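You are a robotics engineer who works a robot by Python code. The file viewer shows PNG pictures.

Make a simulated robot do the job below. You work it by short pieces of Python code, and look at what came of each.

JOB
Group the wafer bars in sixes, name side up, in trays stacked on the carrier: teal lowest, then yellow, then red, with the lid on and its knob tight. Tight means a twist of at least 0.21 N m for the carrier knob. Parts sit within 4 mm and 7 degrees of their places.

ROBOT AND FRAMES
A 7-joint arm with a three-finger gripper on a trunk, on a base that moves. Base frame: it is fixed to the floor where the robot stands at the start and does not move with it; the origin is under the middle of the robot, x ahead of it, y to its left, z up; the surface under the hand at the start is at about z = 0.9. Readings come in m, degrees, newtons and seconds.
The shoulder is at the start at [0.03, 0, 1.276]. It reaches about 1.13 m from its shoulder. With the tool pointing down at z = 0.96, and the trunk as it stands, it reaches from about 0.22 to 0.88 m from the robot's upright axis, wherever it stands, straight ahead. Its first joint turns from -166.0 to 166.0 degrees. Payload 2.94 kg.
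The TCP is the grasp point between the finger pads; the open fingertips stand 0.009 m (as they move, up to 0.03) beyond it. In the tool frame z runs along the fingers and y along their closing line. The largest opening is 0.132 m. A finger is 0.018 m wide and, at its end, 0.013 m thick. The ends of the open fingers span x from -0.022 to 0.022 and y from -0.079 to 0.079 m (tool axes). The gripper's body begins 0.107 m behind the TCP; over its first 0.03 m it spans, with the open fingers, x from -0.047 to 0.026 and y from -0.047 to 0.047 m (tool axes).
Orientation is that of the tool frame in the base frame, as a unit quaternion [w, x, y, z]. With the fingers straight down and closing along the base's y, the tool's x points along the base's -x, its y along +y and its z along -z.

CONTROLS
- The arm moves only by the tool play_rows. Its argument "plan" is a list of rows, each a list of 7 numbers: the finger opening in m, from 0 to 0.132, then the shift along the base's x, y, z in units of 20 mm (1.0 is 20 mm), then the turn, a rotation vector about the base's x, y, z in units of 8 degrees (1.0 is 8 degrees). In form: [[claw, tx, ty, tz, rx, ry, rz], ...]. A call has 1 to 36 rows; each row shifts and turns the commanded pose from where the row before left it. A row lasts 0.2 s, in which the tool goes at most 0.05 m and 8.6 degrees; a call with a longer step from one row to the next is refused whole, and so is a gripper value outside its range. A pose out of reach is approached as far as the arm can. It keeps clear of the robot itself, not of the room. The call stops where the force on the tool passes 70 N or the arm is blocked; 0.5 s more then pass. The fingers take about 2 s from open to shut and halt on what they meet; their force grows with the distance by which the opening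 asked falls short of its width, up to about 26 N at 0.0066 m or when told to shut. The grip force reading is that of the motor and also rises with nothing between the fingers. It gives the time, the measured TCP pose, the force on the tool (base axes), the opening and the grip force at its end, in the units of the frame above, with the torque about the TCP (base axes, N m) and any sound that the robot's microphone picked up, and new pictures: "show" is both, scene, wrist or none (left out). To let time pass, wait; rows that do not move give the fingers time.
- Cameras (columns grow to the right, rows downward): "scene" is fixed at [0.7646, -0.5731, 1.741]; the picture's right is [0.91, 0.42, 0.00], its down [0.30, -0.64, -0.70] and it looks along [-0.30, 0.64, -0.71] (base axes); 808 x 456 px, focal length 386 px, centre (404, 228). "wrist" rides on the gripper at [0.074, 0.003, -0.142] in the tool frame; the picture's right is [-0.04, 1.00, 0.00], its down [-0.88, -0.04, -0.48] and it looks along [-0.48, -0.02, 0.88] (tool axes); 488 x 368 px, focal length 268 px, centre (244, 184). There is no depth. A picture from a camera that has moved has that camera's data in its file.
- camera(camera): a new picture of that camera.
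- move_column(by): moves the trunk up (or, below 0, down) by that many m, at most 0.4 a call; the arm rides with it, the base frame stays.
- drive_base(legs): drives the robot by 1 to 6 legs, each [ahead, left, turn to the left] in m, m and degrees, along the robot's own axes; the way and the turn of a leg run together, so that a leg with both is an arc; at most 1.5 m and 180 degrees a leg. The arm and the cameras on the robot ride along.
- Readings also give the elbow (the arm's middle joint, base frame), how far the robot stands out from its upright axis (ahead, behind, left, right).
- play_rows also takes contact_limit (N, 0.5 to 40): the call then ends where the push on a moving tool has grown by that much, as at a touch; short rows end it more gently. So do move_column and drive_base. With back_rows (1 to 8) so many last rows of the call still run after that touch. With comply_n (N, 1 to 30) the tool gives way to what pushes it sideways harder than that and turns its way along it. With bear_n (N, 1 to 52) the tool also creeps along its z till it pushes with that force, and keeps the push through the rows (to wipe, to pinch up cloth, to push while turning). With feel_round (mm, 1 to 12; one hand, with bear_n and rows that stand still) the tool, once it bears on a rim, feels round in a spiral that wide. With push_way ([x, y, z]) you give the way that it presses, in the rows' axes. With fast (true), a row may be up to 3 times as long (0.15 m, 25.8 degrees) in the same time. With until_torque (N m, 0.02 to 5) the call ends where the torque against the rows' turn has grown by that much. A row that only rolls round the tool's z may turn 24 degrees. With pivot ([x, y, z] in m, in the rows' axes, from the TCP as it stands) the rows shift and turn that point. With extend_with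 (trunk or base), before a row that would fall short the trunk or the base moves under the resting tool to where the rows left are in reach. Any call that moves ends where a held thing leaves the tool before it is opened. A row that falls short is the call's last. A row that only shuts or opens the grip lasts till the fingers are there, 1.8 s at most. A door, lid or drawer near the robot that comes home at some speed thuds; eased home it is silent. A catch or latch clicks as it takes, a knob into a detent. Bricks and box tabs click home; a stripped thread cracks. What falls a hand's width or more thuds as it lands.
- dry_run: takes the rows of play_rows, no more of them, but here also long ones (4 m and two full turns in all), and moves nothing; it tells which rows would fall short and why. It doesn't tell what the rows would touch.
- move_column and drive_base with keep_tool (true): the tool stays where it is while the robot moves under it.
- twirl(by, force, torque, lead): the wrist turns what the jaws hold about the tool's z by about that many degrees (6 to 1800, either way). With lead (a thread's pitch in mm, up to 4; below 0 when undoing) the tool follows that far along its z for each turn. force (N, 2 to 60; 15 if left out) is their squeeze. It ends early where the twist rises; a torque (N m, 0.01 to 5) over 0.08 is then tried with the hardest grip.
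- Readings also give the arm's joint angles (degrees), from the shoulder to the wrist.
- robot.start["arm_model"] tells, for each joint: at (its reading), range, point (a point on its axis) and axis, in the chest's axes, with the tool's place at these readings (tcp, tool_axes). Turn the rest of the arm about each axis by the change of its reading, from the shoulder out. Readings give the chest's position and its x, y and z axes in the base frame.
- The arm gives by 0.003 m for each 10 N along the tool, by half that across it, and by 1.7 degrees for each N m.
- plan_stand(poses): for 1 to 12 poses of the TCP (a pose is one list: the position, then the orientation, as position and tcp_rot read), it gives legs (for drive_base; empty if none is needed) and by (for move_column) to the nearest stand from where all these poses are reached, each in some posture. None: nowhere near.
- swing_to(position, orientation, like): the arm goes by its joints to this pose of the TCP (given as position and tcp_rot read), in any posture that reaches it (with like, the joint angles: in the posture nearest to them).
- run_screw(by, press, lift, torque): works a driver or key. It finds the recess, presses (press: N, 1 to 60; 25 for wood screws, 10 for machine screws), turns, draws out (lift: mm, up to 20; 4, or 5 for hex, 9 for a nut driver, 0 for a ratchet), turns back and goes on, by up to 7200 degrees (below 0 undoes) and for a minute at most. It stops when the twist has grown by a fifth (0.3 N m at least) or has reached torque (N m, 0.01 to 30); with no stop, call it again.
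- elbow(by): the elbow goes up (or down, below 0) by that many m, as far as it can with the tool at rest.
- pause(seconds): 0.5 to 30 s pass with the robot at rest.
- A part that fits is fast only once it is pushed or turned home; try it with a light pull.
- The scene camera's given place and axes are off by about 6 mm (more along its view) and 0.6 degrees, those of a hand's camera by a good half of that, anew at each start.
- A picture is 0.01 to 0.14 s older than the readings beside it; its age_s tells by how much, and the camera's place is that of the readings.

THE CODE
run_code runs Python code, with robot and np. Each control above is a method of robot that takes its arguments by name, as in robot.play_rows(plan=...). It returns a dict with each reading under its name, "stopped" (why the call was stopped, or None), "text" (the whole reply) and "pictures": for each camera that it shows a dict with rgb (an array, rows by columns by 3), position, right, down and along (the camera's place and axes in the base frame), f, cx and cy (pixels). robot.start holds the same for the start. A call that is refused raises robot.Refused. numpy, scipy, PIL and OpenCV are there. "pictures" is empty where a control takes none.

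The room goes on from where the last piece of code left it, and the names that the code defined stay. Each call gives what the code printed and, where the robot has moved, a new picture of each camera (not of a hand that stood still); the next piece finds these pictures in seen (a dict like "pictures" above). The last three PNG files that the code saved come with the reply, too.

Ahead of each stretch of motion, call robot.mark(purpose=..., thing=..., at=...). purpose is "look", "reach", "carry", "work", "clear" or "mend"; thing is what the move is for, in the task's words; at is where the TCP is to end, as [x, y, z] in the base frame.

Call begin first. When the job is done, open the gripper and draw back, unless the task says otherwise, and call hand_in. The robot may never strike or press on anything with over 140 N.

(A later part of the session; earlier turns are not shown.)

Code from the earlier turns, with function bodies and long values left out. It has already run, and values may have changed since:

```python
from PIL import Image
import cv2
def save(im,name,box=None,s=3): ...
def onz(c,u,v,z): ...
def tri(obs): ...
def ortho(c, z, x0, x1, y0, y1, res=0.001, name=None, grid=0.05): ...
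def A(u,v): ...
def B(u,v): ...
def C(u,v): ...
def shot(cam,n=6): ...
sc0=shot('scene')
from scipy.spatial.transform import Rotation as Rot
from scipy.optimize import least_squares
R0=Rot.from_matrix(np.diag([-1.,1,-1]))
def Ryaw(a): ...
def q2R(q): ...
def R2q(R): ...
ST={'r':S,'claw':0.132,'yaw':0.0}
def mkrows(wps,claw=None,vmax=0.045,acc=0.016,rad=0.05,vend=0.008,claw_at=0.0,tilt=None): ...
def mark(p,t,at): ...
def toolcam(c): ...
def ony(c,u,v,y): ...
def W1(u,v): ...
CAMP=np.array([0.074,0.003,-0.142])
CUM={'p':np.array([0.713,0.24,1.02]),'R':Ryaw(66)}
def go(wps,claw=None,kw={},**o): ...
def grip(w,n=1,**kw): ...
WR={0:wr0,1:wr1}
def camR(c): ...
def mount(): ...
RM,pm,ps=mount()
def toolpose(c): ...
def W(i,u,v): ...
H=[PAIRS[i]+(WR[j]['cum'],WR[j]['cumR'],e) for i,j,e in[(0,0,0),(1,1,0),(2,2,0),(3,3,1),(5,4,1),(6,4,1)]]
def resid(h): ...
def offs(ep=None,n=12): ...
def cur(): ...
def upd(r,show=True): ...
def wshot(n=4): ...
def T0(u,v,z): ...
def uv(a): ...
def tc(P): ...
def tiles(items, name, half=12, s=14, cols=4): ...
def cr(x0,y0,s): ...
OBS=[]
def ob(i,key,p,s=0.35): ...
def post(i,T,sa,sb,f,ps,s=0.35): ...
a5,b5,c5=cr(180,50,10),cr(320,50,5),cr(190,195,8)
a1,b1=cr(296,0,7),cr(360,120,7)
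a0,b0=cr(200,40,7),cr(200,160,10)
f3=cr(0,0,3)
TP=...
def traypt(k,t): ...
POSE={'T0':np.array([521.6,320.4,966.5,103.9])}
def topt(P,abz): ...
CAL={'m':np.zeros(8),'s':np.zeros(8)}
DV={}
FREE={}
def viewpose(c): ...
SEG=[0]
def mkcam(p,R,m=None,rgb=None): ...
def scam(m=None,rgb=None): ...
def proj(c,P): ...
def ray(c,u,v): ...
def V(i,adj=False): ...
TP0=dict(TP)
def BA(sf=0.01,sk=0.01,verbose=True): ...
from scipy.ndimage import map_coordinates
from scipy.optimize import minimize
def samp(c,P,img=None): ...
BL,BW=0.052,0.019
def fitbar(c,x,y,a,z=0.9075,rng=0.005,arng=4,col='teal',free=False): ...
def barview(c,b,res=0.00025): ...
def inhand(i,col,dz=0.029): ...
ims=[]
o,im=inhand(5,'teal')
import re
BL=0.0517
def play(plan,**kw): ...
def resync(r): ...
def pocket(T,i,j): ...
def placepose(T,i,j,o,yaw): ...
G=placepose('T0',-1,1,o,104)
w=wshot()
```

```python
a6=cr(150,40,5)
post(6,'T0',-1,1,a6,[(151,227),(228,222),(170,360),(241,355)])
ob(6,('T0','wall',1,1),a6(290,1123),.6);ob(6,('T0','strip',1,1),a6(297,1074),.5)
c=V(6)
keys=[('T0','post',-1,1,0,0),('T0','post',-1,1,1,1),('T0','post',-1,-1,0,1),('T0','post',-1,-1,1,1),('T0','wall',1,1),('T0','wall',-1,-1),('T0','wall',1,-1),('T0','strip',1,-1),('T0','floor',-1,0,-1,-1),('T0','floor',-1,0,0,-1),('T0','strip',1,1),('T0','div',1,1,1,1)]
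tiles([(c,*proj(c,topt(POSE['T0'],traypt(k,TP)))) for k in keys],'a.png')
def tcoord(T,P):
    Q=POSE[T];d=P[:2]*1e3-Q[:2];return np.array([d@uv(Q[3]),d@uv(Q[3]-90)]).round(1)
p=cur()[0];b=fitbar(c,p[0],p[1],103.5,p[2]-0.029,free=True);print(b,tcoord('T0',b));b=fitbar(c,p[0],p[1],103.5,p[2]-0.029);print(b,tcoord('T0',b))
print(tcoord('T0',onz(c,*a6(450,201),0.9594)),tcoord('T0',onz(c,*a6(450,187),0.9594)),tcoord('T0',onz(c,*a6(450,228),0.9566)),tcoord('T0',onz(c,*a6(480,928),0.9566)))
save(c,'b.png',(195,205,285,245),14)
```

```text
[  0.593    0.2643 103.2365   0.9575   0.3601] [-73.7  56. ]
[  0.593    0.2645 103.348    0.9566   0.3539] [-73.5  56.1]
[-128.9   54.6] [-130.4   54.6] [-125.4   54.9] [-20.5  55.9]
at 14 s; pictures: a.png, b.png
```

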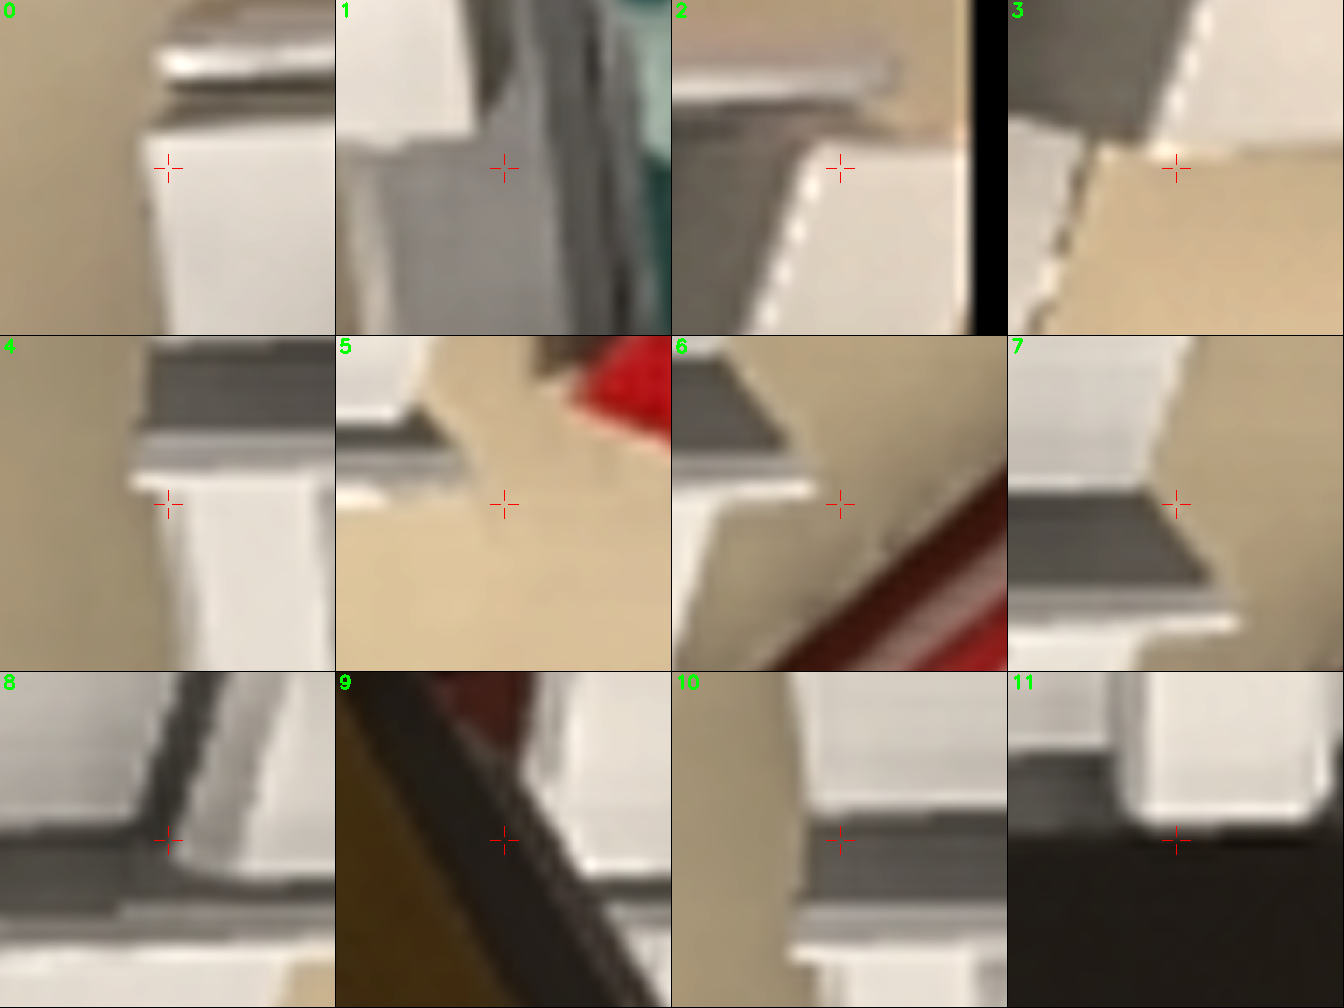

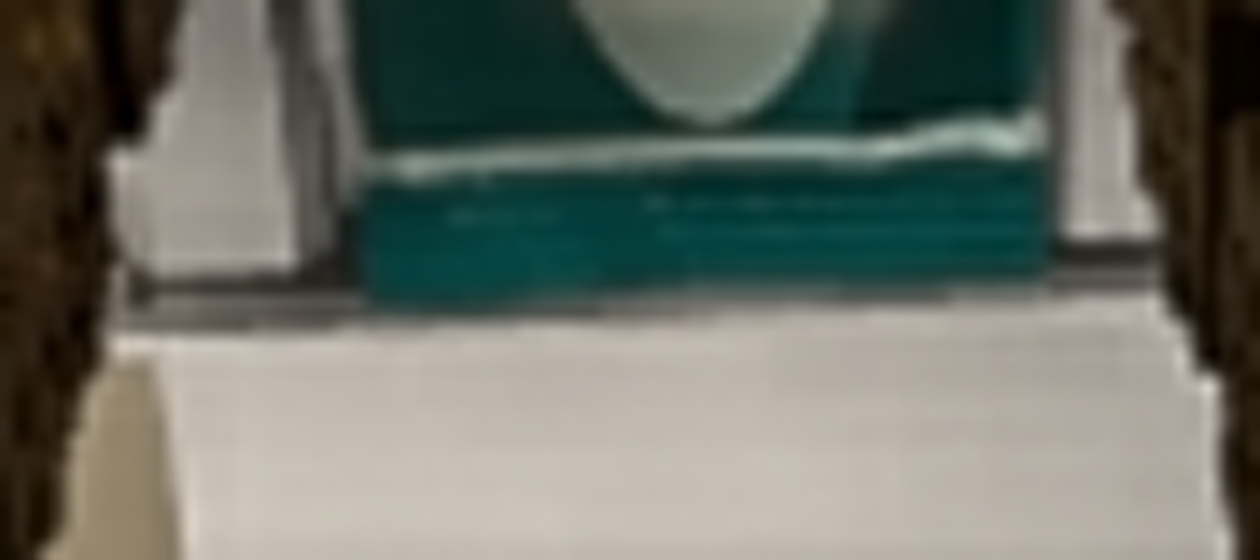

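```python
p,y,_=cur()
go([np.r_[p[:2]-0.001*uv(103.7)+0.0008*uv(13.7),p[2]-0.001,y]])
w=wshot()
mark('clear','teal wafer bar',p+[0,0,0.04])
grip(0.044);w=wshot();save(w,'a.png',(150,40,350,270),5)
for n,g in dict(t2=(0.607,0.009,13),t3=(0.612,-0.06,5),t5=(0.877,-0.115,82)).items():print(n,fitbar(V(0),*g))
```

```text
t 14.3 p [0.5956 0.2615 0.9845] yaw 103.47 res [-0.5  0.7 -0.6 -0.2  0.2  0.2] F [-1.0, 0.1, 0.7] T [0.01, -0.03, 0.02] w 0.0369 gf 10.0 j7 -78.8 stop None {}
W 7
t 15.3 p [0.5955 0.2616 0.9844] yaw 103.49 res [-1.   0.7 -0.1 -0.  -0.2  0.2] F [0.28, -0.16, -0.01] T [-0.01, 0.0, 0.03] w 0.0438 gf 0.1 j7 -78.7 stop None {}
W 8
t2 [ 0.6037  0.0149 14.5023  0.9075  0.2269]
t3 [ 0.611  -0.0571  7.5718  0.9075  0.1547]
t5 [ 0.8676 -0.1103 80.8616  0.9075  0.1894]
at 15 s; pictures: scene, wrist, a.png
```

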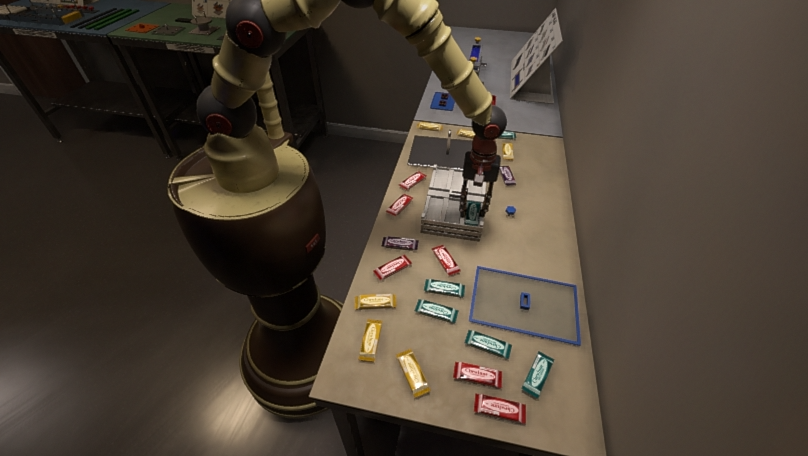

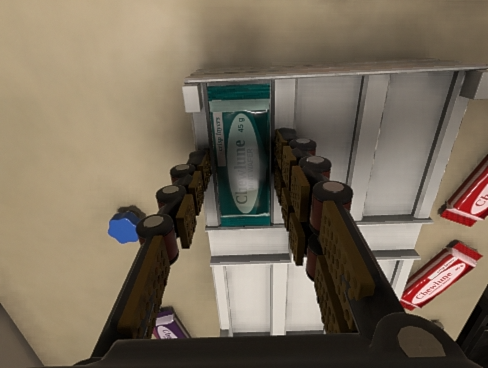

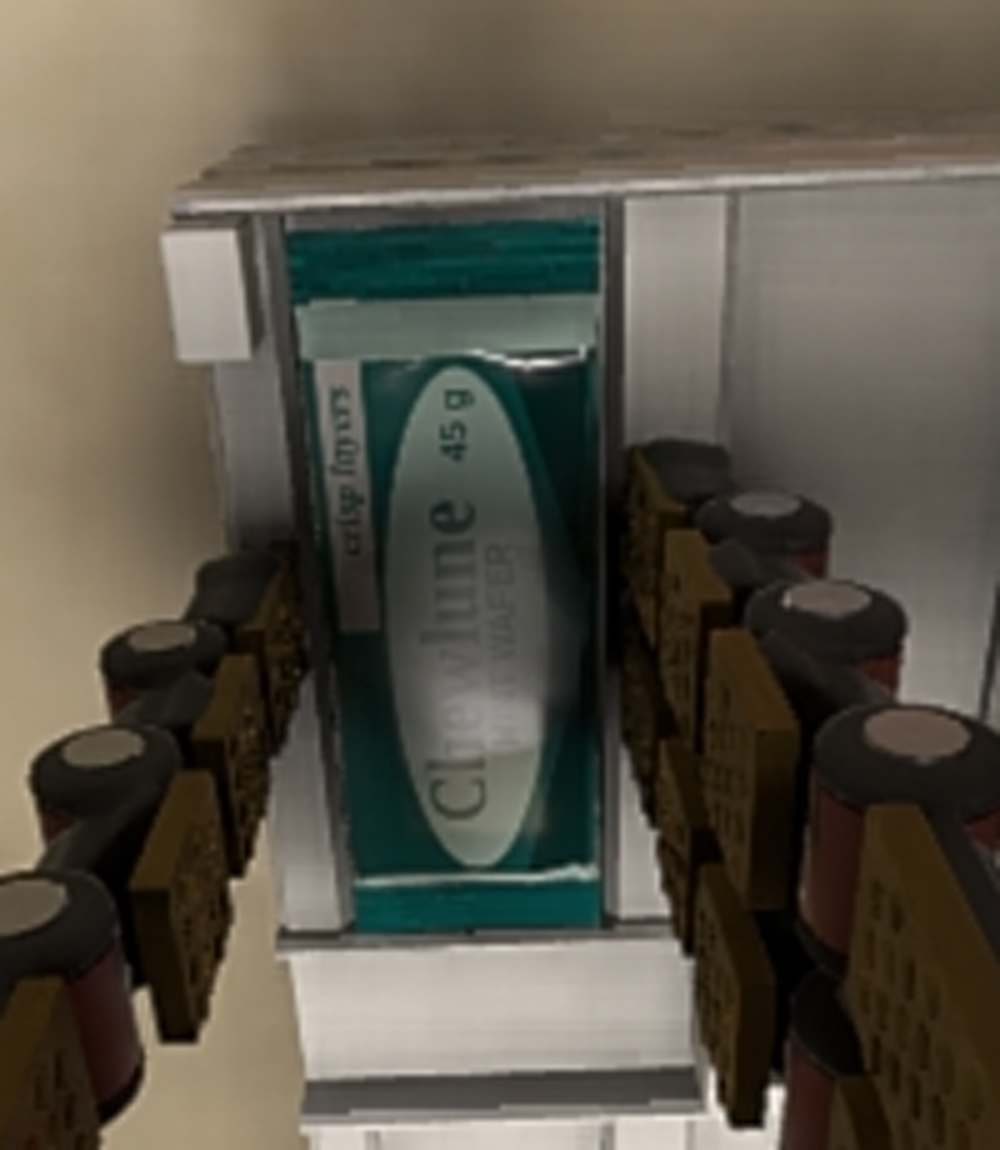

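```python
def box(a0,a1,b0,b1,z0,z1,ca=0,cb=0):
    a0,a1=sorted((a0,a1));b0,b1=sorted((b0,b1));q=.5**.5
    P=[(1,0,0,a1),(-1,0,0,-a0),(0,1,0,b1),(0,-1,0,-b0),(0,0,1,z1),(0,0,-1,-z0)]
    if ca:P+=[(q,0,q,q*(a1-ca+z1)),(-q,0,q,q*(-a0-ca+z1))]
    if cb:P+=[(0,q,q,q*(b1-cb+z1)),(0,-q,q,q*(-b0-cb+z1))]
    return np.array(P,float)
def traymodel(bars=(),below=0):
    M=[(box(-130,130,-88,88,-21.5-below,-17.1),0)]
    for s in(-1,1):
        M+=[(box(s*127,s*130,-88,88,-18,-7.1,ca=1),0),(box(s*17,s*20,-88,88,-18,-7.1,ca=1),0),(box(s*4.8,s*10.7,-20.8,20.8,-18,0),0),(box(-10.7,10.7,s*15.2,s*20.8,-18,0),0)]
        for t in(-1,1):M+=[(box(s*20,s*127,t*20,t*36,-18,-11.3,cb=2),0),(box(s*20,s*127,t*76,t*88,-18,-11.3,cb=2),0),(box(s*112.5,s*127,t*79.3,t*87.9,-18,0),0)]
    M.append((box(-4.8,4.8,-15.2,15.2,-18,-17),2))
    for i,j in bars:M+=[(box(i*73.3-43,i*73.3+43,j*56-19,j*56+19,-17,-3,ca=5,cb=3),1),(box(i*73.3-52,i*73.3+52,j*56-19,j*56+19,-17,-10),1)]
    return M
def Tmat(P):
    R=np.array([np.r_[uv(P[3]),0],np.r_[uv(P[3]-90),0],[0,0,1]]).T
    if len(P)>4:R=Rot.from_rotvec(np.radians([P[4],P[5],0])).as_matrix()@R
    return R,np.array(P[:3],float)
def render(c,P,M,ss=2):
    R,t=Tmat(P);U,Vv=np.meshgrid((np.arange(488*ss)+.5)/ss,(np.arange(368*ss)+.5)/ss)
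    D=(c['along']+((U-c['cx'])/c['f'])[...,None]*c['right']+((Vv-c['cy'])/c['f'])[...,None]*c['down'])@R;O=(c['position']*1e3-t)@R
    T=np.full(U.shape,np.inf);I=np.full(U.shape,0.58);K=np.full(U.shape,-1)
    for B_,k in M:
        cs=np.array([(a,b,z) for a in(B_[0,3],-B_[1,3]) for b in(B_[2,3],-B_[3,3]) for z in(B_[4,3],-B_[5,3])]);q=proj(c,(cs@R.T+t)/1e3)*ss
        x0,y0=np.maximum(q.min(0)-1,0).astype(int);x1,y1=np.maximum(q.max(0)+2,0).astype(int);sl=np.s_[y0:y1,x0:x1]
        if D[sl].size==0:continue
        den=D[sl]@B_[:,:3].T+1e-12;tt=(B_[:,3]-B_[:,:3]@O)/den
        en=np.where(den<0,tt,-np.inf);t0=en.max(-1);t1=np.where(den>0,tt,np.inf).min(-1);hit=(t0<t1)&(t0>0)&(t0<T[sl])
        nz=B_[en.argmax(-1),2];T[sl][hit]=t0[hit];I[sl][hit]=(0.33+0.67*nz**1.5*(k!=2) if False else 0.33+0.67*np.abs(nz)**1.5*(k!=2))[hit];K[sl][hit]=k
    from scipy.ndimage import distance_transform_edt
    idx=distance_transform_edt(K<0,return_distances=False,return_indices=True);T=T[idx[0],idx[1]]
    T=cv2.erode(T.astype(np.float32),np.ones((5,5)));X=O+D*T[...,None]
    rs=lambda a:cv2.resize(a.astype(np.float32),(488,368),interpolation=cv2.INTER_AREA)
    return rs(I),rs(X),rs((K==0)|(K==2))>0,rs(K==1)>0
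def fmask(w,bar=False):
    m=np.zeros((368,488),np.uint8);d=(w-0.037)/0.0225
    Lp=np.array([(214,148),(192,149),(189,161),(174,165),(172,183),(161,190),(161,212),(143,222),(143,248),(90,365),(150,345),(178,268),(199,251),(217,188)],float)
    Rp=np.array([(269,127),(292,127),(294,136),(311,140),(313,156),(326,162),(327,180),(346,190),(344,215),(402,310),(440,315),(470,368),(318,345),(298,275),(286,266),(268,188)],float)
    for Q,s in((Lp,-1),(Rp,1)):
        Q[:,0]+=s*d*np.interp(Q[:,1],[130,225,345] if s<0 else [127,195,340],[15,29,12]);cv2.fillPoly(m,[Q.round().astype(np.int32)],1)
    m[332:]=1
    if bar:cv2.fillPoly(m,[np.array([(206,86),(271,83),(271,226),(220,228)])],1)
    return m>0
def dog(a):
    a=np.log(a.astype(np.float32)+0.05);return cv2.GaussianBlur(a,(0,0),0.8)-cv2.GaussianBlur(a,(0,0),2.2)
def fittray(c,P,mask,bars=(),below=0,dof=(0,1,2,3),its=2,name=None,grid=True):
    P=np.array(P,float);M=traymodel(bars,below);img=dog(c['rgb'][...,2]/200.)[...,None]
    for it in range(its):
        I,X,tm,bm=render(c,P,M);g=dog(cv2.GaussianBlur(I,(0,0),0.5))
        ok=(cv2.dilate(tm.astype(np.uint8),np.ones((7,7)))>0)&~(cv2.dilate((mask|bm).astype(np.uint8),np.ones((9,9)))>0)&(cv2.dilate(np.abs(g),np.ones((3,3)))>0.015)
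        ok[:4]=0;ok[:,:4]=0;ok[:,-4:]=0;Xs=X[ok].astype(float);gs=g[ok]
        def sc(d):
            Q=P.copy();Q[list(dof)]+=d;R,t=Tmat(Q);s=np.clip(samp(c,(Xs@R.T+t)/1e3,img)[:,0],-.35,.35);return -(s@gs)/np.linalg.norm(s)/np.linalg.norm(gs)
        d=np.zeros(len(dof))
        if it==0 and grid:
            G=[np.r_[x,y,np.zeros(len(dof)-2)] for x in np.arange(-5,5.1,1) for y in np.arange(-5,5.1,1)];d=G[np.argmin([sc(x) for x in G])]
        so=minimize(sc,d,method='Nelder-Mead',options=dict(initial_simplex=np.vstack([d,d+np.eye(len(d))*0.5]),xatol=0.02,fatol=1e-5,maxfev=1500));P[list(dof)]+=so.x
    if name:
        I,X,tm,bm=render(c,P,M);I3=cv2.resize(I,None,fx=3,fy=3,interpolation=cv2.INTER_CUBIC);e=cv2.Canny(np.clip(I3*230,0,255).astype(np.uint8),30,60)
        o=cv2.resize(c['rgb'],None,fx=3,fy=3,interpolation=cv2.INTER_CUBIC);o[(e>0)&(cv2.resize(ok.astype(np.uint8),None,fx=3,fy=3)>0)]=(255,0,255);Image.fromarray(o).save(name)
    return P,round(-so.fun,3)
import time;t0=time.time()
for i,w_,hb,bs in[(1,.06,0,()),(3,.06,0,()),(5,.037,1,()),(6,.037,1,()),(7,.037,1,()),(8,.044,1,())]:
    print(i,fittray(V(i),POSE['T0'],fmask(w_,hb),bs,44,name='a.png' if i==5 else None))
print(time.time()-t0)
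```

```text
1 (array([520.1262, 321.8597, 965.745 , 103.6395]), np.float64(0.753))
3 (array([521.9183, 319.6318, 963.492 , 103.1486]), np.float64(0.343))
5 (array([520.4985, 322.6627, 966.3827, 103.9187]), np.float64(0.842))
6 (array([522.8086, 322.2498, 965.4617, 103.4214]), np.float64(0.841))
7 (array([523.0087, 321.7952, 966.056 , 103.519 ]), np.float64(0.848))
8 (array([522.0705, 321.1956, 966.9041, 103.4403]), np.float64(0.837))
4.308351039886475
at 15 s; pictures: a.png
```

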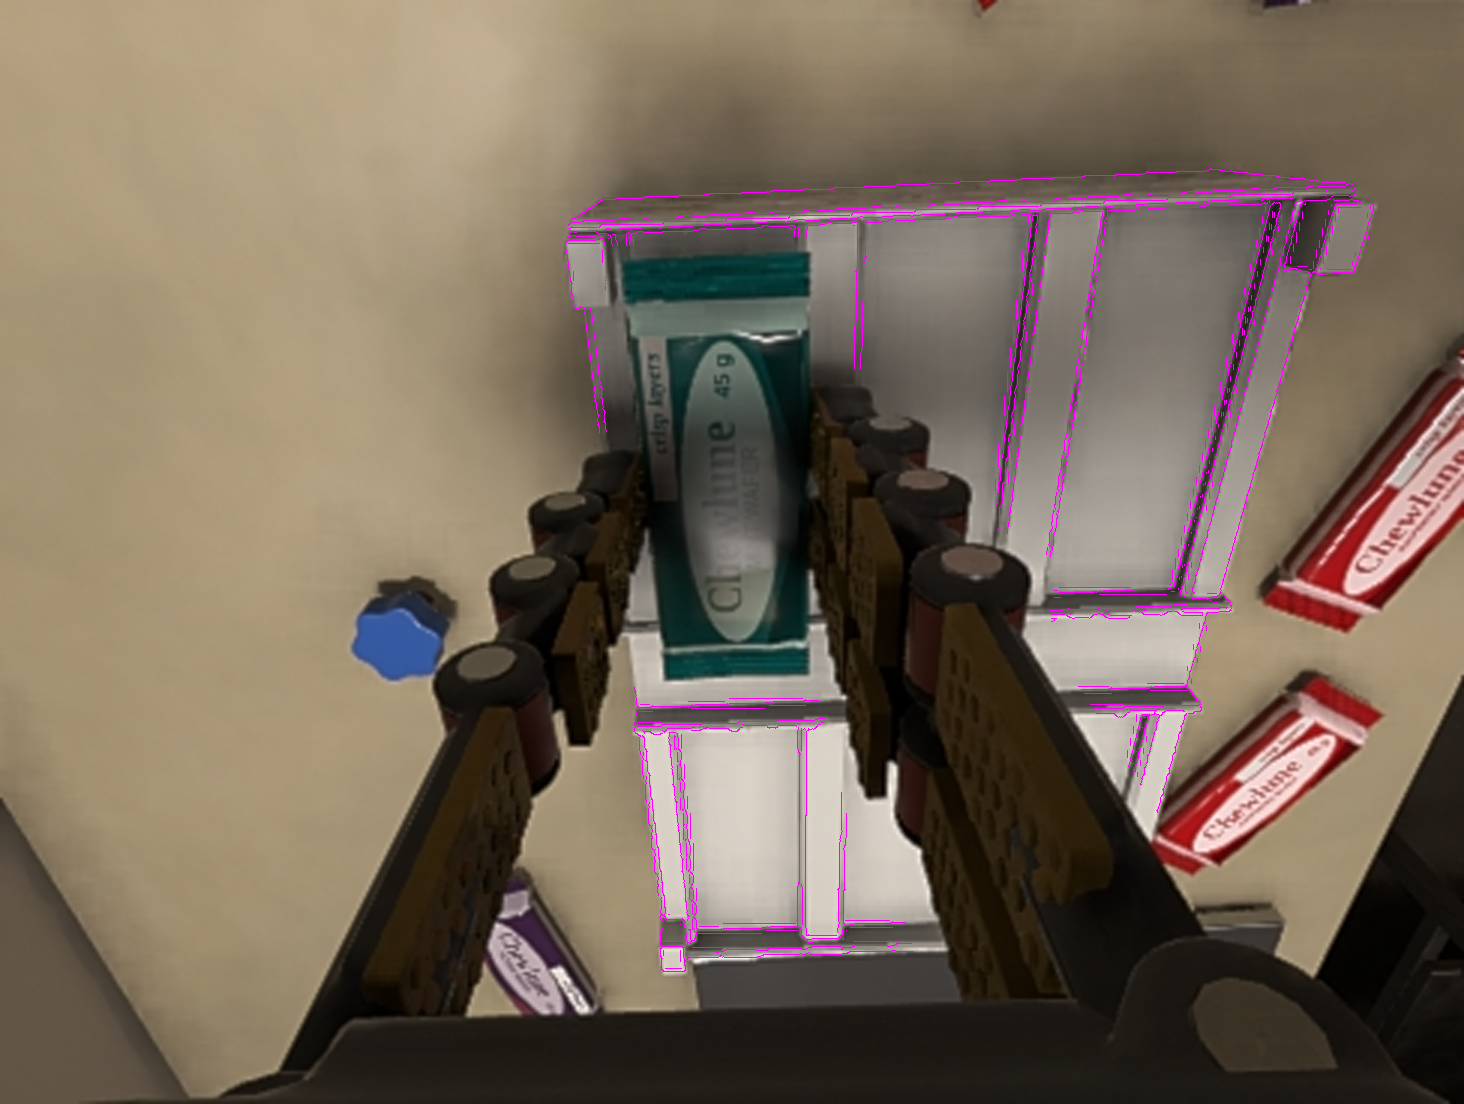

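```python
for i in(5,6,7,8):
    a=WR[i]['rgb'].astype(float);m=np.clip((a[...,2]-a[...,0]-60)/40,0,1);m[:,160:]=0;yy,xx=np.mgrid[:368,:488]+.5
    print(i,onz(V(i),(m*xx).sum()/m.sum(),(m*yy).sum()/m.sum(),0.9228),WR[i]['r']['chest position'],WR[i]['r']['chest axes'][2],WR[i]['r']['joint angles'])
ZG=0.9362;ZT=1.04
def reach(b,yaw,col,zt=ZT,zh=0.975,open_=0.054,via=[]):
    p,y,_=cur();mark('reach',col+' wafer bar',[b[0],b[1],ZG])
    go([np.r_[p[:2],max(zt,p[2]+0.03),y]]+via+[np.r_[b[:2],max(zh+0.02,zt-0.02),yaw],np.r_[b[:2],zh,yaw]],claw=open_,claw_at=0.15,rad=[0.03]+[0.08]*len(via)+[0.04],vend=0.004)
    w=wshot();f=fitbar(V(w['i']),b[0],b[1],yaw,col=col,rng=0.012,arng=7);print('bar',f)
    Image.fromarray(np.hstack([cv2.resize(w['rgb'],(743,560)),barview(V(w['i']),f)[:560]])).save('a.png');return f
f=reach((0.604,0.015),14.5,'teal')
```

```text
5 [0.6871 0.3705 0.9228] [0.0069, 0.004, 1.2736] [0.0053, 0.0031, 1.0] [-24.9, 29.6, 23.3, 86.5, -0.1, 40.5, -78.8]
6 [0.6894 0.3678 0.9228] [0.0067, 0.0041, 1.2736] [0.0052, 0.0031, 1.0] [-24.9, 31.7, 24.3, 85.6, -0.1, 38.3, -78.8]
7 [0.69   0.368  0.9228] [0.0066, 0.004, 1.2736] [0.0051, 0.0031, 1.0] [-24.9, 32.0, 24.3, 85.4, -0.1, 38.3, -78.8]
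8 [0.6891 0.3669 0.9228] [0.0067, 0.004, 1.2736] [0.0052, 0.0031, 1.0] [-24.9, 31.7, 24.4, 85.6, -0.1, 37.7, -78.7]
t 19.0 p [0.6038 0.0149 0.975 ] yaw 14.50 res [-2.4 -1.1 -0.3  0.2  0.1 -0. ] F [0.6, -0.1, 1.4] T [-0.01, -0.01, 0.01] w 0.0534 gf 0.1 j7 -13.3 stop None {}
W 9
bar [ 0.6089  0.0162 14.5755  0.9075  0.3529]
at 19 s; pictures: scene, wrist, a.png
```

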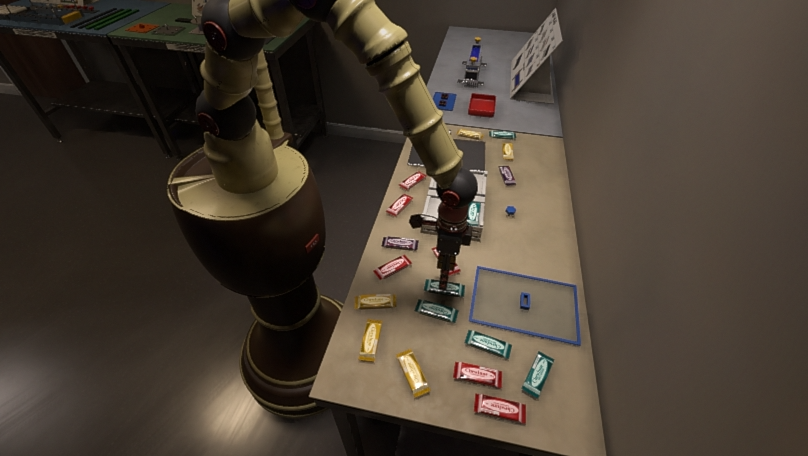

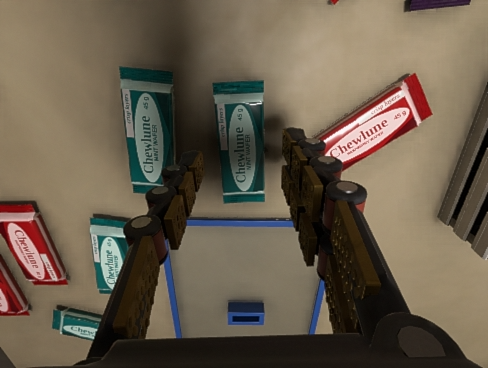

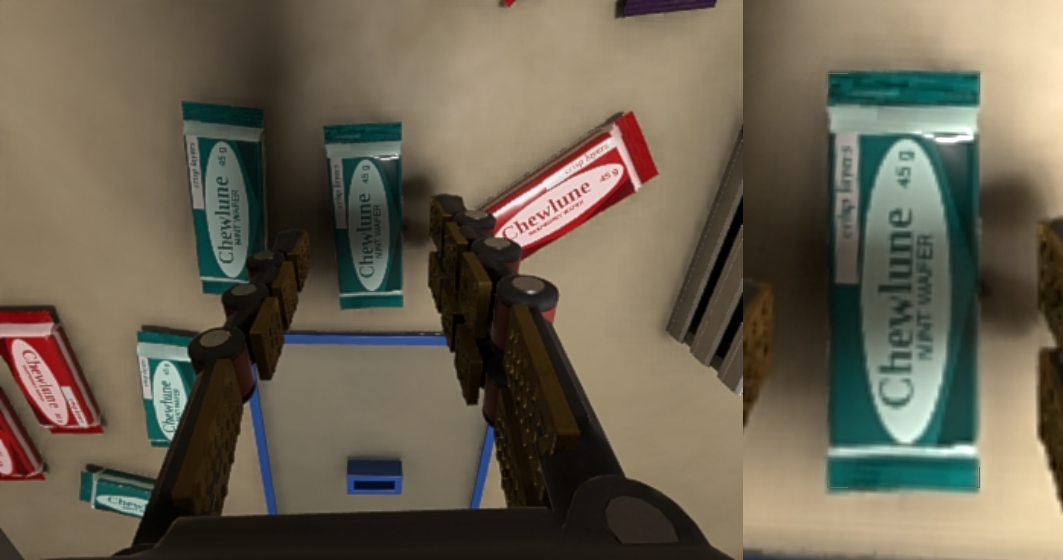

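```python
def offs(h=None):
    h=len(H)-1 if h is None else h;ep=H[h][6];seg=max([e for e in SEG if e<=ep]);nx=min([e for e in SEG if e>ep]+[1e9])
    I=np.array([j for j in range(max(0,h-20),min(len(H),h+20)) if seg<=H[j][6]<nx]);A=np.array([np.mean(resid(H[j]),0) for j in I]);d=np.abs(I-h)
    Wt=np.stack([.6**d,.6**d,.7**d*np.array([H[j][6]==ep for j in I]),.85**d,.85**d,.85**d],1)
    return (A*Wt).sum(0)/Wt.sum(0)
def viewpose(c):
    o=offs(c['h']);return c['cum']+o[:3]/1e3,Rot.from_rotvec(np.radians(o[3:]))*c['cumR']
FILLED={'T0':[(-1,1)]};BELOW={'T0':44}
def pick(f,col):
    G=np.r_[f[:2]-0.0008*uv(f[2]+90),ZG,f[2]];p,y,_=cur()
    go([G+[0,0,(p[2]-ZG)*0.55,0],G],rad=0.01,vmax=0.015,acc=0.008,vend=0.003)
    r=grip(0.034);w=wshot();o,im=inhand(w['i'],col);print('in hand',o);ST['o']=o
    return 0.035<r['grip_width']<0.039
def carry(T,i,j,yaw,col,zt=ZT,via=[],dz=0.021,z1=None):
    G=placepose(T,i,j,ST['o'],yaw);p,y,_=cur();mark('carry',col+' wafer bar',G)
    go([np.r_[p[:2],z1 or zt,y]]+via+[np.r_[G[:2],zt,G[3]],G+[0,0,dz,0]],rad=[0.05]+[0.08]*len(via)+[0.03],vend=0.003)
    return aim(T,i,j,col)
def aim(T,i,j,col):
    w=wshot();o,im=inhand(w['i'],col);ST['o']=o
    P,s=fittray(V(w['i']),POSE[T],fmask(0.037,True),FILLED[T],BELOW[T],name='a.png');print('in hand',o,'tray',P,s)
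    if s>0.55:POSE[T][[0,1,3]]=P[[0,1,3]]
    G=placepose(T,i,j,o,cur()[1]);G[2]+=np.clip(P[2]-POSE[T][2],-1,1)/2e3-0.0005;print('delta',(G-np.r_[cur()[0],cur()[1]])*[1e3,1e3,1e3,1]);ST['s']=s
    return G
if pick(f,'teal'):G=carry('T0',-1,0,104,'teal')
```

```text
t 20.2 p [0.6087 0.0154 0.9363] yaw 14.55 res [-0.6 -0.1  0.2  0.1 -0.  -0.1] F [-0.1, 0.0, -0.3] T [0.02, -0.04, 0.02] w 0.0534 gf 0.0 j7 -13.4 stop None {}
t 21.4 p [0.6082 0.0156 0.9365] yaw 14.53 res [-0.7  0.3  0.4  0.1 -0.3 -0.1] F [-0.31, -0.14, 0.0] T [-0.01, 0.01, 0.0] w 0.0367 gf 9.8 j7 -13.6 stop None {}
W 10
in hand [-0.0013  0.0013  0.201 ]
t 25.3 p [0.5396 0.253  1.0061] yaw 103.50 res [ 0.3  0.1 -0.7  0.1 -0.2  0.1] F [-0.4, -0.5, -0.6] T [0.01, 0.01, 0.02] w 0.0367 gf 10.2 j7 -77.8 stop None {}
W 11
in hand [-0.0018  0.0013  0.9704] tray [519.6461 321.14   964.3983 103.5312] 0.787
delta [ -1.9131  -1.0801 -21.6847  -0.9394]
at 25 s; pictures: scene, wrist, a.png
```

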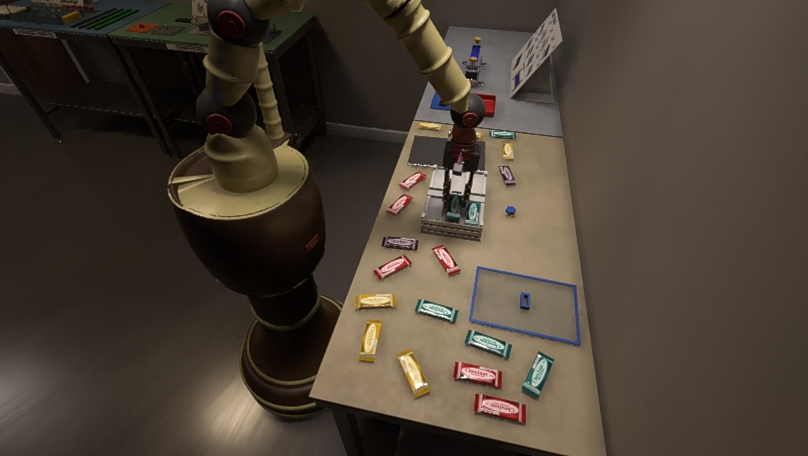

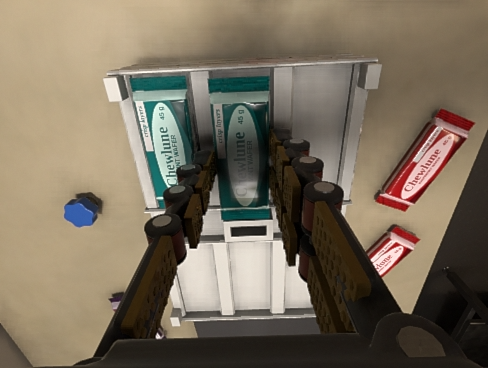

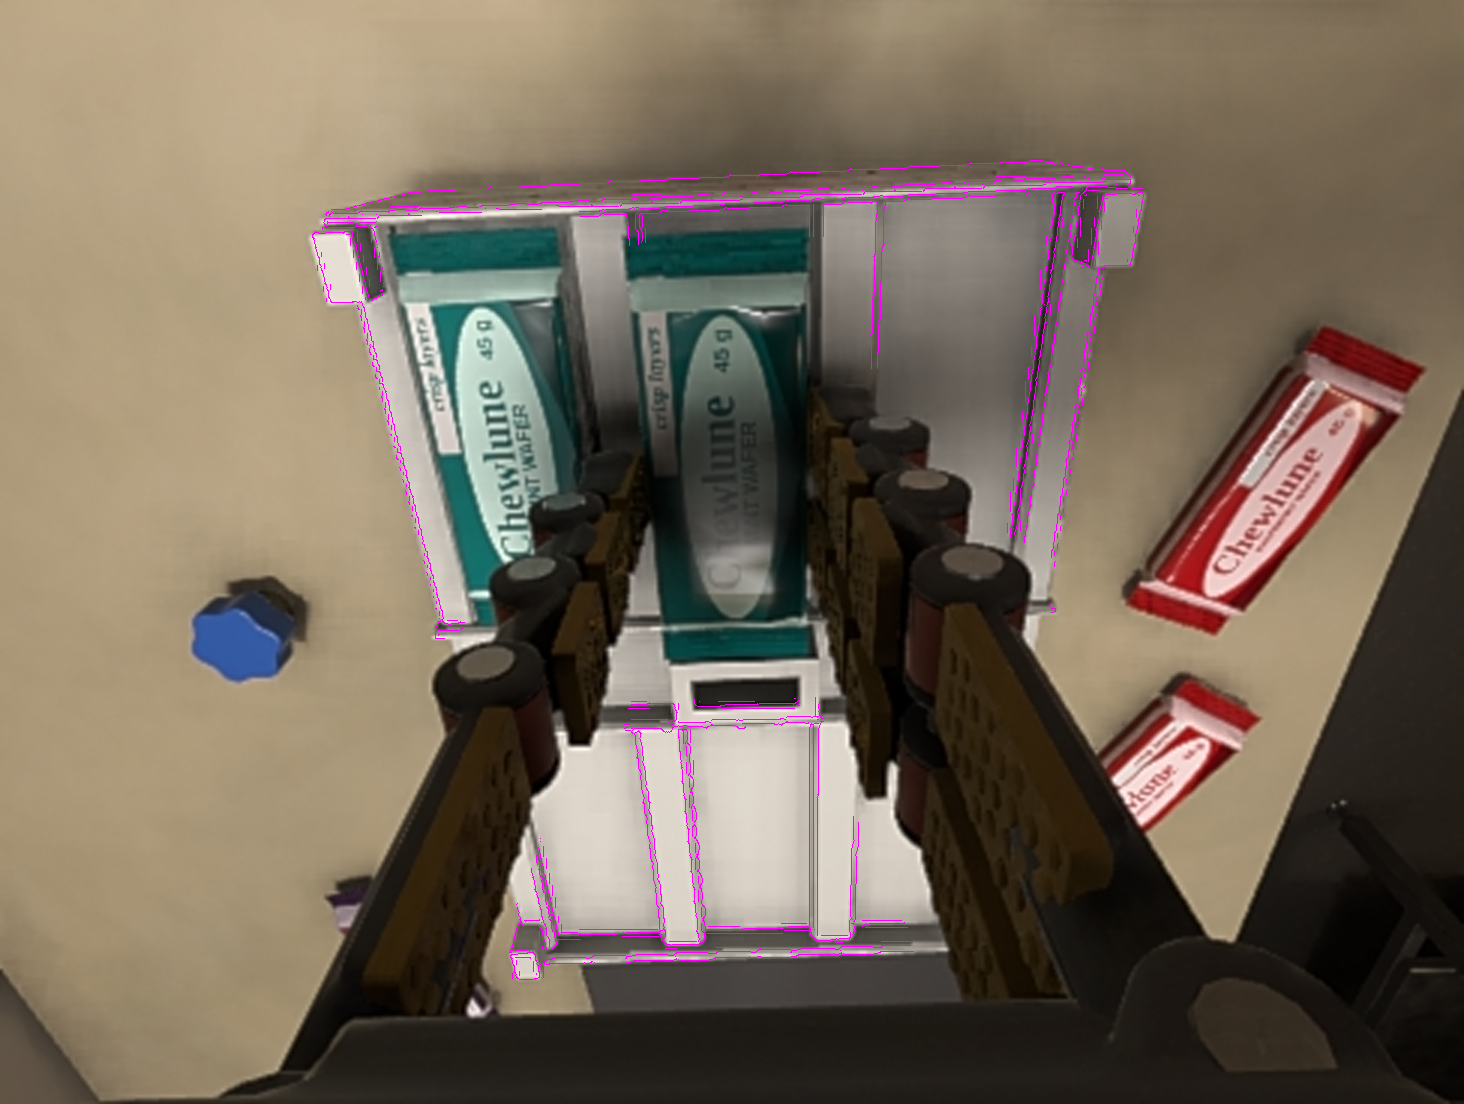

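```python
w=wshot()
for i in (11,12):
    print(fittray(V(i),POSE['T0'],fmask(0.037,True),FILLED['T0'],44),fittray(V(i),np.r_[POSE['T0'],0,0],fmask(0.037,True),FILLED['T0'],44,dof=range(6)),WR[i]['position'],WR[i]['sd'])
for i in (5,6,7,8):
    print(i,fittray(V(i),np.r_[POSE['T0'],0,0],fmask(0.037,True),(),44,dof=range(6)))
for h in H:print(*[x.round(2) for x in resid(h)])
```

```text
W 12
(array([519.6252, 321.0574, 964.4427, 103.5422]), np.float64(0.788)) (array([519.9574, 321.2185, 965.0126, 103.6296,  -0.3767,   0.3343]), np.float64(0.821)) [0.5537 0.1799 1.1469] 3.684830758173702
(array([519.6291, 321.0491, 964.4443, 103.5388]), np.float64(0.788)) (array([519.964 , 321.2221, 964.9975, 103.6328,  -0.3793,   0.3494]), np.float64(0.822)) [0.5537 0.1799 1.1469] 4.619983270235696
5 (array([520.3301, 322.2485, 966.7105, 103.8858,   0.0489,  -0.0611]), np.float64(0.844))
6 (array([522.1419, 321.8135, 965.5392, 103.4703,   0.0469,   0.1357]), np.float64(0.842))
7 (array([522.1679, 321.6859, 966.0833, 103.5364,  -0.0348,  -0.0158]), np.float64(0.849))
8 (array([520.9639, 321.1397, 966.448 , 103.4578,  -0.1271,   0.4014]), np.float64(0.825))
[-0.99  1.17 -0.54  0.07 -0.    0.07] [0. 0. 0. 0. 0. 0.]
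[ 0.24  0.78  0.4   0.13  0.11 -0.18] [ 0.6   1.6  -1.3   0.13  0.22 -0.08]
[-0.05  0.26 -1.02  0.22  0.26  0.02] [-1.6   1.7  -0.1   0.38  0.26 -0.01]
[-0.53  1.46  0.19  0.05  0.09 -0.01] [-1.1  -0.4  -0.1  -0.08  0.04 -0.01]
[-1.05 -0.77  0.59 -0.3   0.01  0.03] [ 0.66  0.07 -0.9  -0.24 -0.1  -0.04]
[ 1.05 -1.17  0.79  0.05  0.39 -0.14] [ 0.86 -0.13 -0.8   0.08  0.25  0.05]
[-1.59  0.41  1.08 -0.19  0.31 -0.32] [-0.61 -1.15  1.06 -0.22  0.27 -0.12]
[-1.01 -0.3   1.92 -0.21  0.26  0.29] [-2.39  0.04  0.46 -0.17  0.29  0.36]
[-0.78  1.84 -0.16 -0.22  0.35  0.22] [-1.3   0.23 -0.34 -0.22  0.47  0.2 ]
[-1.58  1.44  0.14 -0.18  0.02  0.2 ] [-1.6   0.83  0.26 -0.    0.01  0.27]
[-3.21 -0.96  0.12  0.11  0.38 -0.03] [-3.44 -0.6  -0.3   0.15  0.28  0.02]
[-2.91  0.06  1.07 -0.01  0.21 -0.06] [-3.15 -0.4  -0.02  0.08  0.12 -0.03]
[-4.21  0.66  1.27  0.06 -0.18 -0.16] [-2.95  0.3   0.38  0.1  -0.11 -0.03]
[-2.93  0.14 -0.83  0.13 -0.14  0.14] [-1.79  0.4  -0.32  0.1  -0.07  0.1 ]
at 25 s; pictures: none, as the robot has not moved
```

```python
def seetray(T,held=True,name='a.png',w_=0.037):
    w=wshot();P,s=fittray(V(w['i']),np.r_[POSE[T],0,0],fmask(w_,held),FILLED[T],BELOW[T],dof=range(6),name=name);print('tray',P.round(2),s);ST['s']=s
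    return w,P,s
def aim(T,i,j,col):
    w,P,s=seetray(T);o,im=inhand(w['i'],col);print('in hand',o)
    if np.all(np.abs(o-ST['o'])<[.0015,.001,1.5]):o=ST['o']
    else: print('MOVED IN HAND?');ST['s']=0
    if s>0.55:POSE[T][[0,1,3]]=(POSE[T][[0,1,3]]+P[[0,1,3]])/2
    R,t=Tmat(P);Q=(R@[73.4*i,56*j,-17.1]+t)/1e3;a=P[3]+180*np.round((cur()[1]-P[3])/180);y=a-o[2]
    G=np.r_[Q[:2]-uv(y)*o[0]-uv(y+90)*o[1],Q[2]+0.0358,y];print('delta',(G-np.r_[cur()[0],cur()[1]])*[1e3,1e3,1e3,1])
    return G
def lower(G,T,i,j,col):
    p=cur()[0];r=go([np.r_[G[:2],p[2]-0.007,G[3]],G],rad=0.004,vmax=0.005,vend=0.002,acc=0.003,kw=dict(contact_limit=4),tilt='keep')
    return check(T,i,j,col)
def check(T,i,j,col,w_=0.037):
    w,P,s=seetray(T,name=None,w_=w_);R,t=Tmat(P);p,y,_=cur();o=ST['o']
    e=R.T@(np.r_[p[:2]+uv(y)*o[0]+uv(y+90)*o[1],p[2]-0.0358]*1e3-t)-[73.4*i,56*j,-17.1];print('bar in pocket error',e.round(1),'in hand',inhand(w['i'],col)[0])
    save(w,'b.png',(150,40,350,270),4);return abs(e[0])<2.2 and abs(e[1])<1.8 and e[2]<2.5
def release(T,i,j,col):
    mark('clear',col+' wafer bar',cur()[0]+[0,0,0.04]);grip(0.044);FILLED[T].append((i,j));w=wshot(2);save(w,'b.png',(150,40,350,270),4)
ST['o']=np.array([-0.0013,0.0013,0.2])
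G=aim('T0',-1,0,'teal')
if lower(G,'T0',-1,0,'teal'):release('T0',-1,0,'teal')
t3=fitbar(V(9),0.614,-0.057,5);t4=fitbar(V(9),0.757,-0.088,2);print(t3,t4)
```

```text
W 13
tray [519.96 321.22 965.01 103.63  -0.38   0.34] 0.822
in hand [-0.0018  0.0013  0.9683]
delta [ -1.4771  -1.6699 -21.9812  -0.0683]
t 27.1 p [0.5383 0.251  0.9888] yaw 103.45 res [ 0.3 -0.5  0.  -0.  -0.1  0.1] F [1.0, 0.4, 0.7] T [0.0, -0.03, -0.01] w 0.0367 gf 9.7 j7 -77.9 stop stopped in row 6: the force on the tool changed by as much as was asked; the commanded pose now lies on the row's line, as far along as the tool got {}
W 14
tray [521.26 322.   966.33 103.53  -0.19   0.12] 0.818
bar in pocket error [-0.9 -1.3  3.6] in hand [-0.002   0.0005 -0.2198]
[ 0.6141 -0.0571  6.8995  0.9075  0.3099] [ 0.7559 -0.0889  2.2077  0.9075  0.1705]
at 27 s; pictures: scene, wrist, a.png, b.png
```

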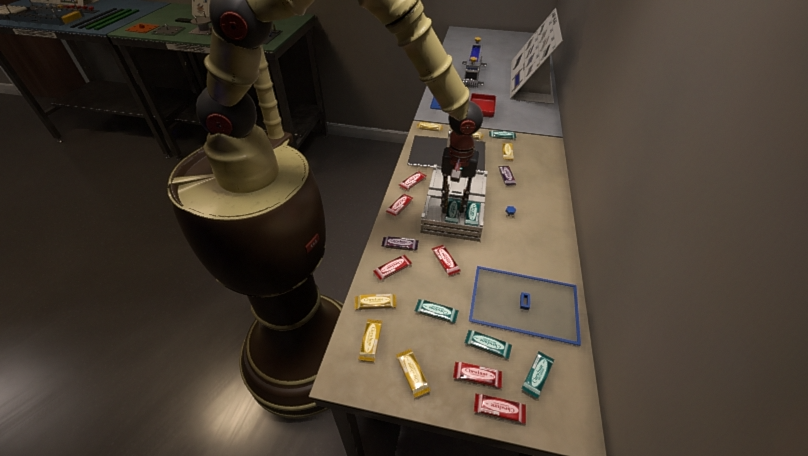

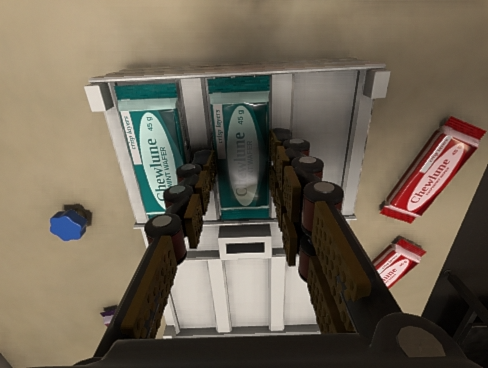

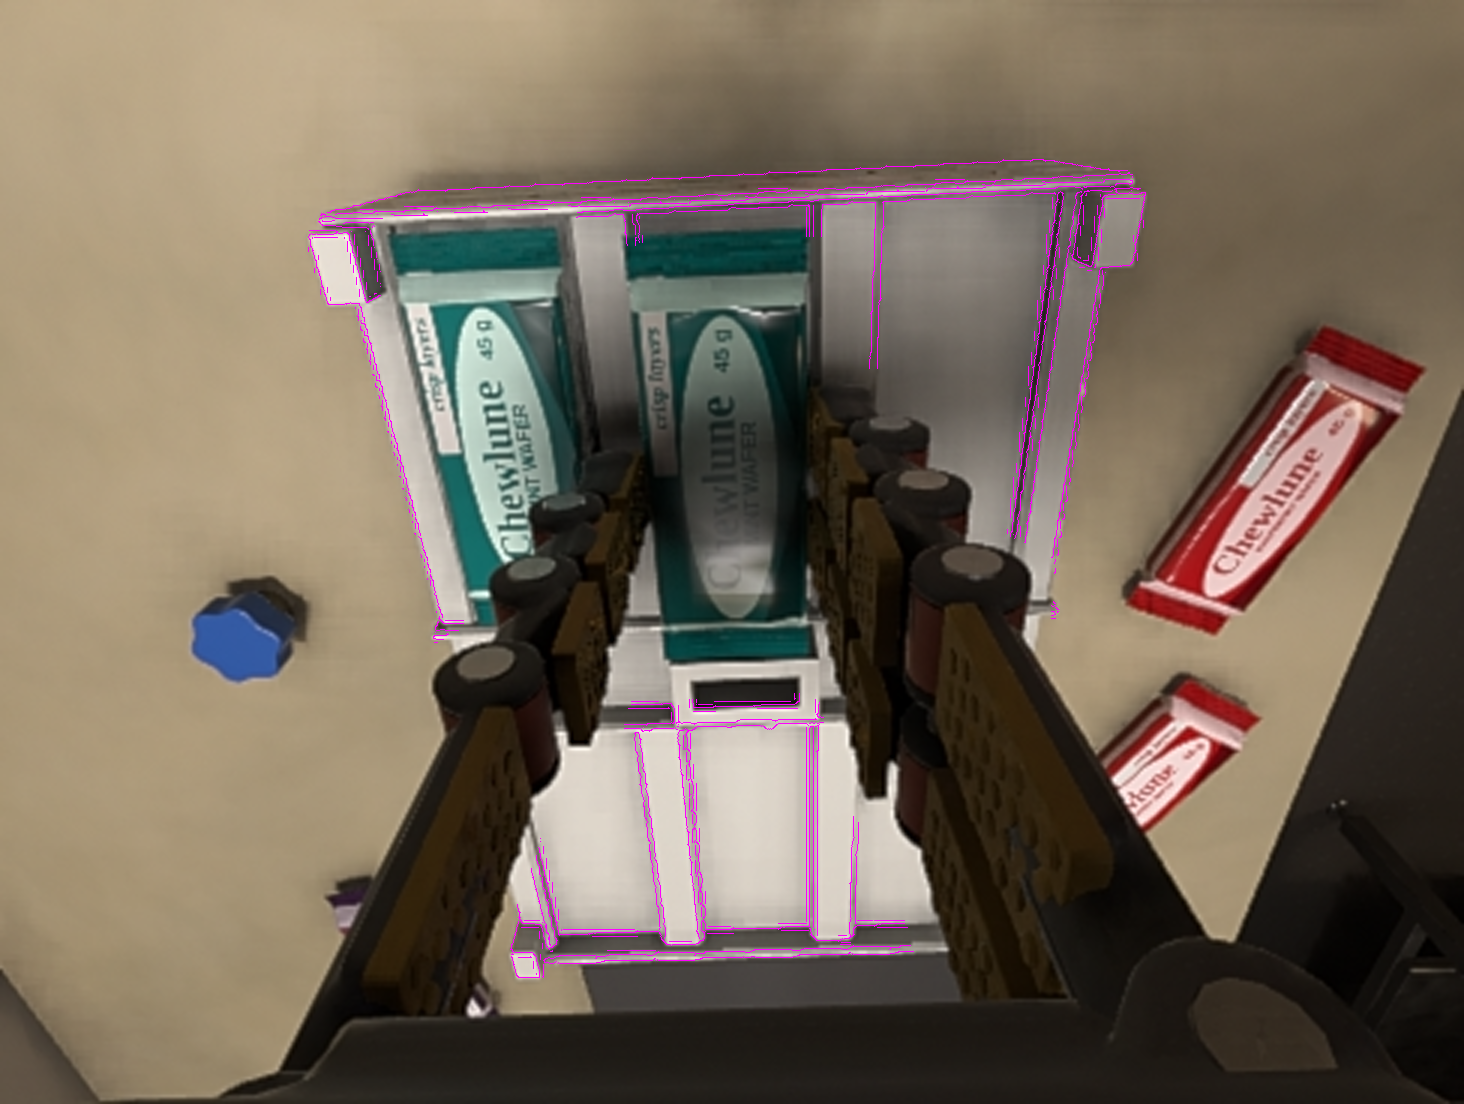

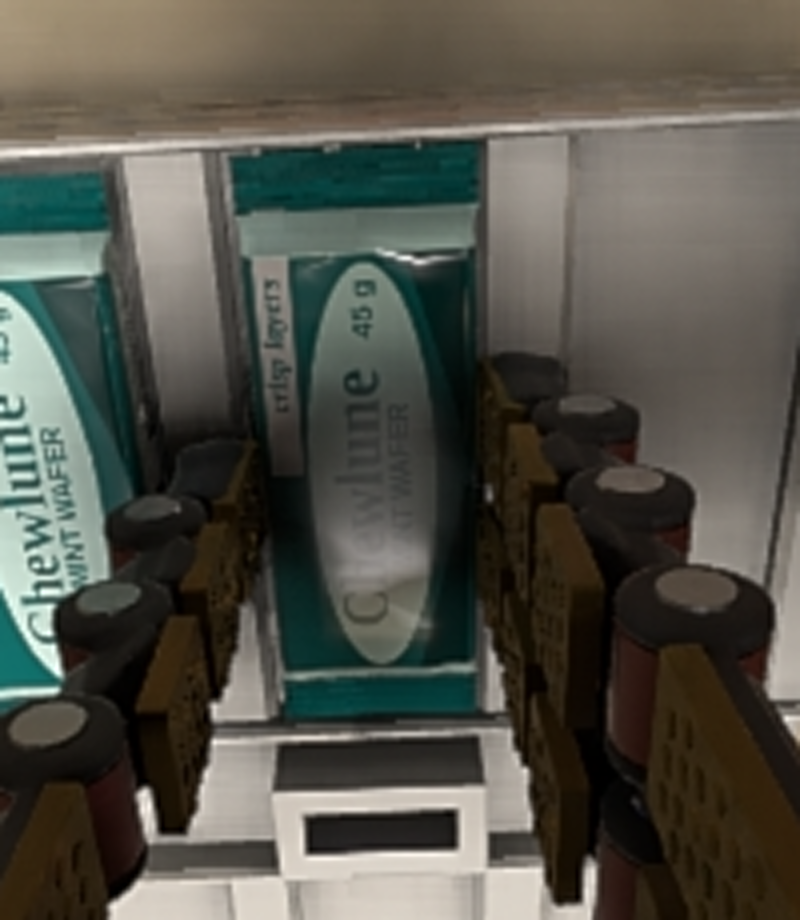

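```python
def check(T,i,j,col,w_=0.037):
    w,P,s=seetray(T,name=None,w_=w_);R,t=Tmat(P);p,y,_=cur();o=ST['o']
    e=R.T@(np.r_[p[:2]+uv(y)*o[0]+uv(y+90)*o[1],p[2]-0.0358]*1e3-t)-[73.4*i,56*j,-17.1];print('bar in pocket error',e.round(1),'in hand',inhand(w['i'],col)[0])
    if s>0.55:POSE[T][[0,1,3]]+=(P[[0,1,3]]-POSE[T][[0,1,3]])*0.35
    ST['fix']=-(R@e)/1e3
    save(w,'b.png',(150,40,350,270),4);return abs(e[0])<2.2 and abs(e[1])<1.8 and e[2]<2.5
def settle(T,i,j,col):
    p,y,_=cur();d=ST['fix'];go([np.r_[p+d*[1,1,0.15],y],np.r_[p+d,y]],rad=0.001,vmax=0.002,vend=0.0015,acc=0.003,tilt='keep',kw=dict(contact_limit=5));return check(T,i,j,col)
POSE['T0']=np.array([521.2,321.8,966.3,103.55])
check('T0',-1,0,'teal')
if settle('T0',-1,0,'teal'):release('T0',-1,0,'teal')
```

```text
W 15
tray [521.27 321.86 966.29 103.54  -0.16   0.11] 0.82
bar in pocket error [-0.7 -1.2  3.6] in hand [-0.002   0.0005 -0.2173]
t 28.3 p [0.5398 0.2528 0.988 ] yaw 103.53 res [0. 0. 0. 0. 0. 0.] F [0.2, 0.4, 0.0] T [-0.01, 0.02, -0.02] w 0.0367 gf 9.4 j7 -77.7 stop stopped in row 3: the force on the tool changed by as much as was asked; the commanded pose now lies on the row's line, as far along as the tool got {}
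W 16
tray [520.63 321.29 965.54 103.6   -0.24   0.14] 0.839
bar in pocket error [1.1 1.2 3.5] in hand [-0.0022  0.0011  0.7706]
at 28 s; pictures: scene, wrist, b.png
```

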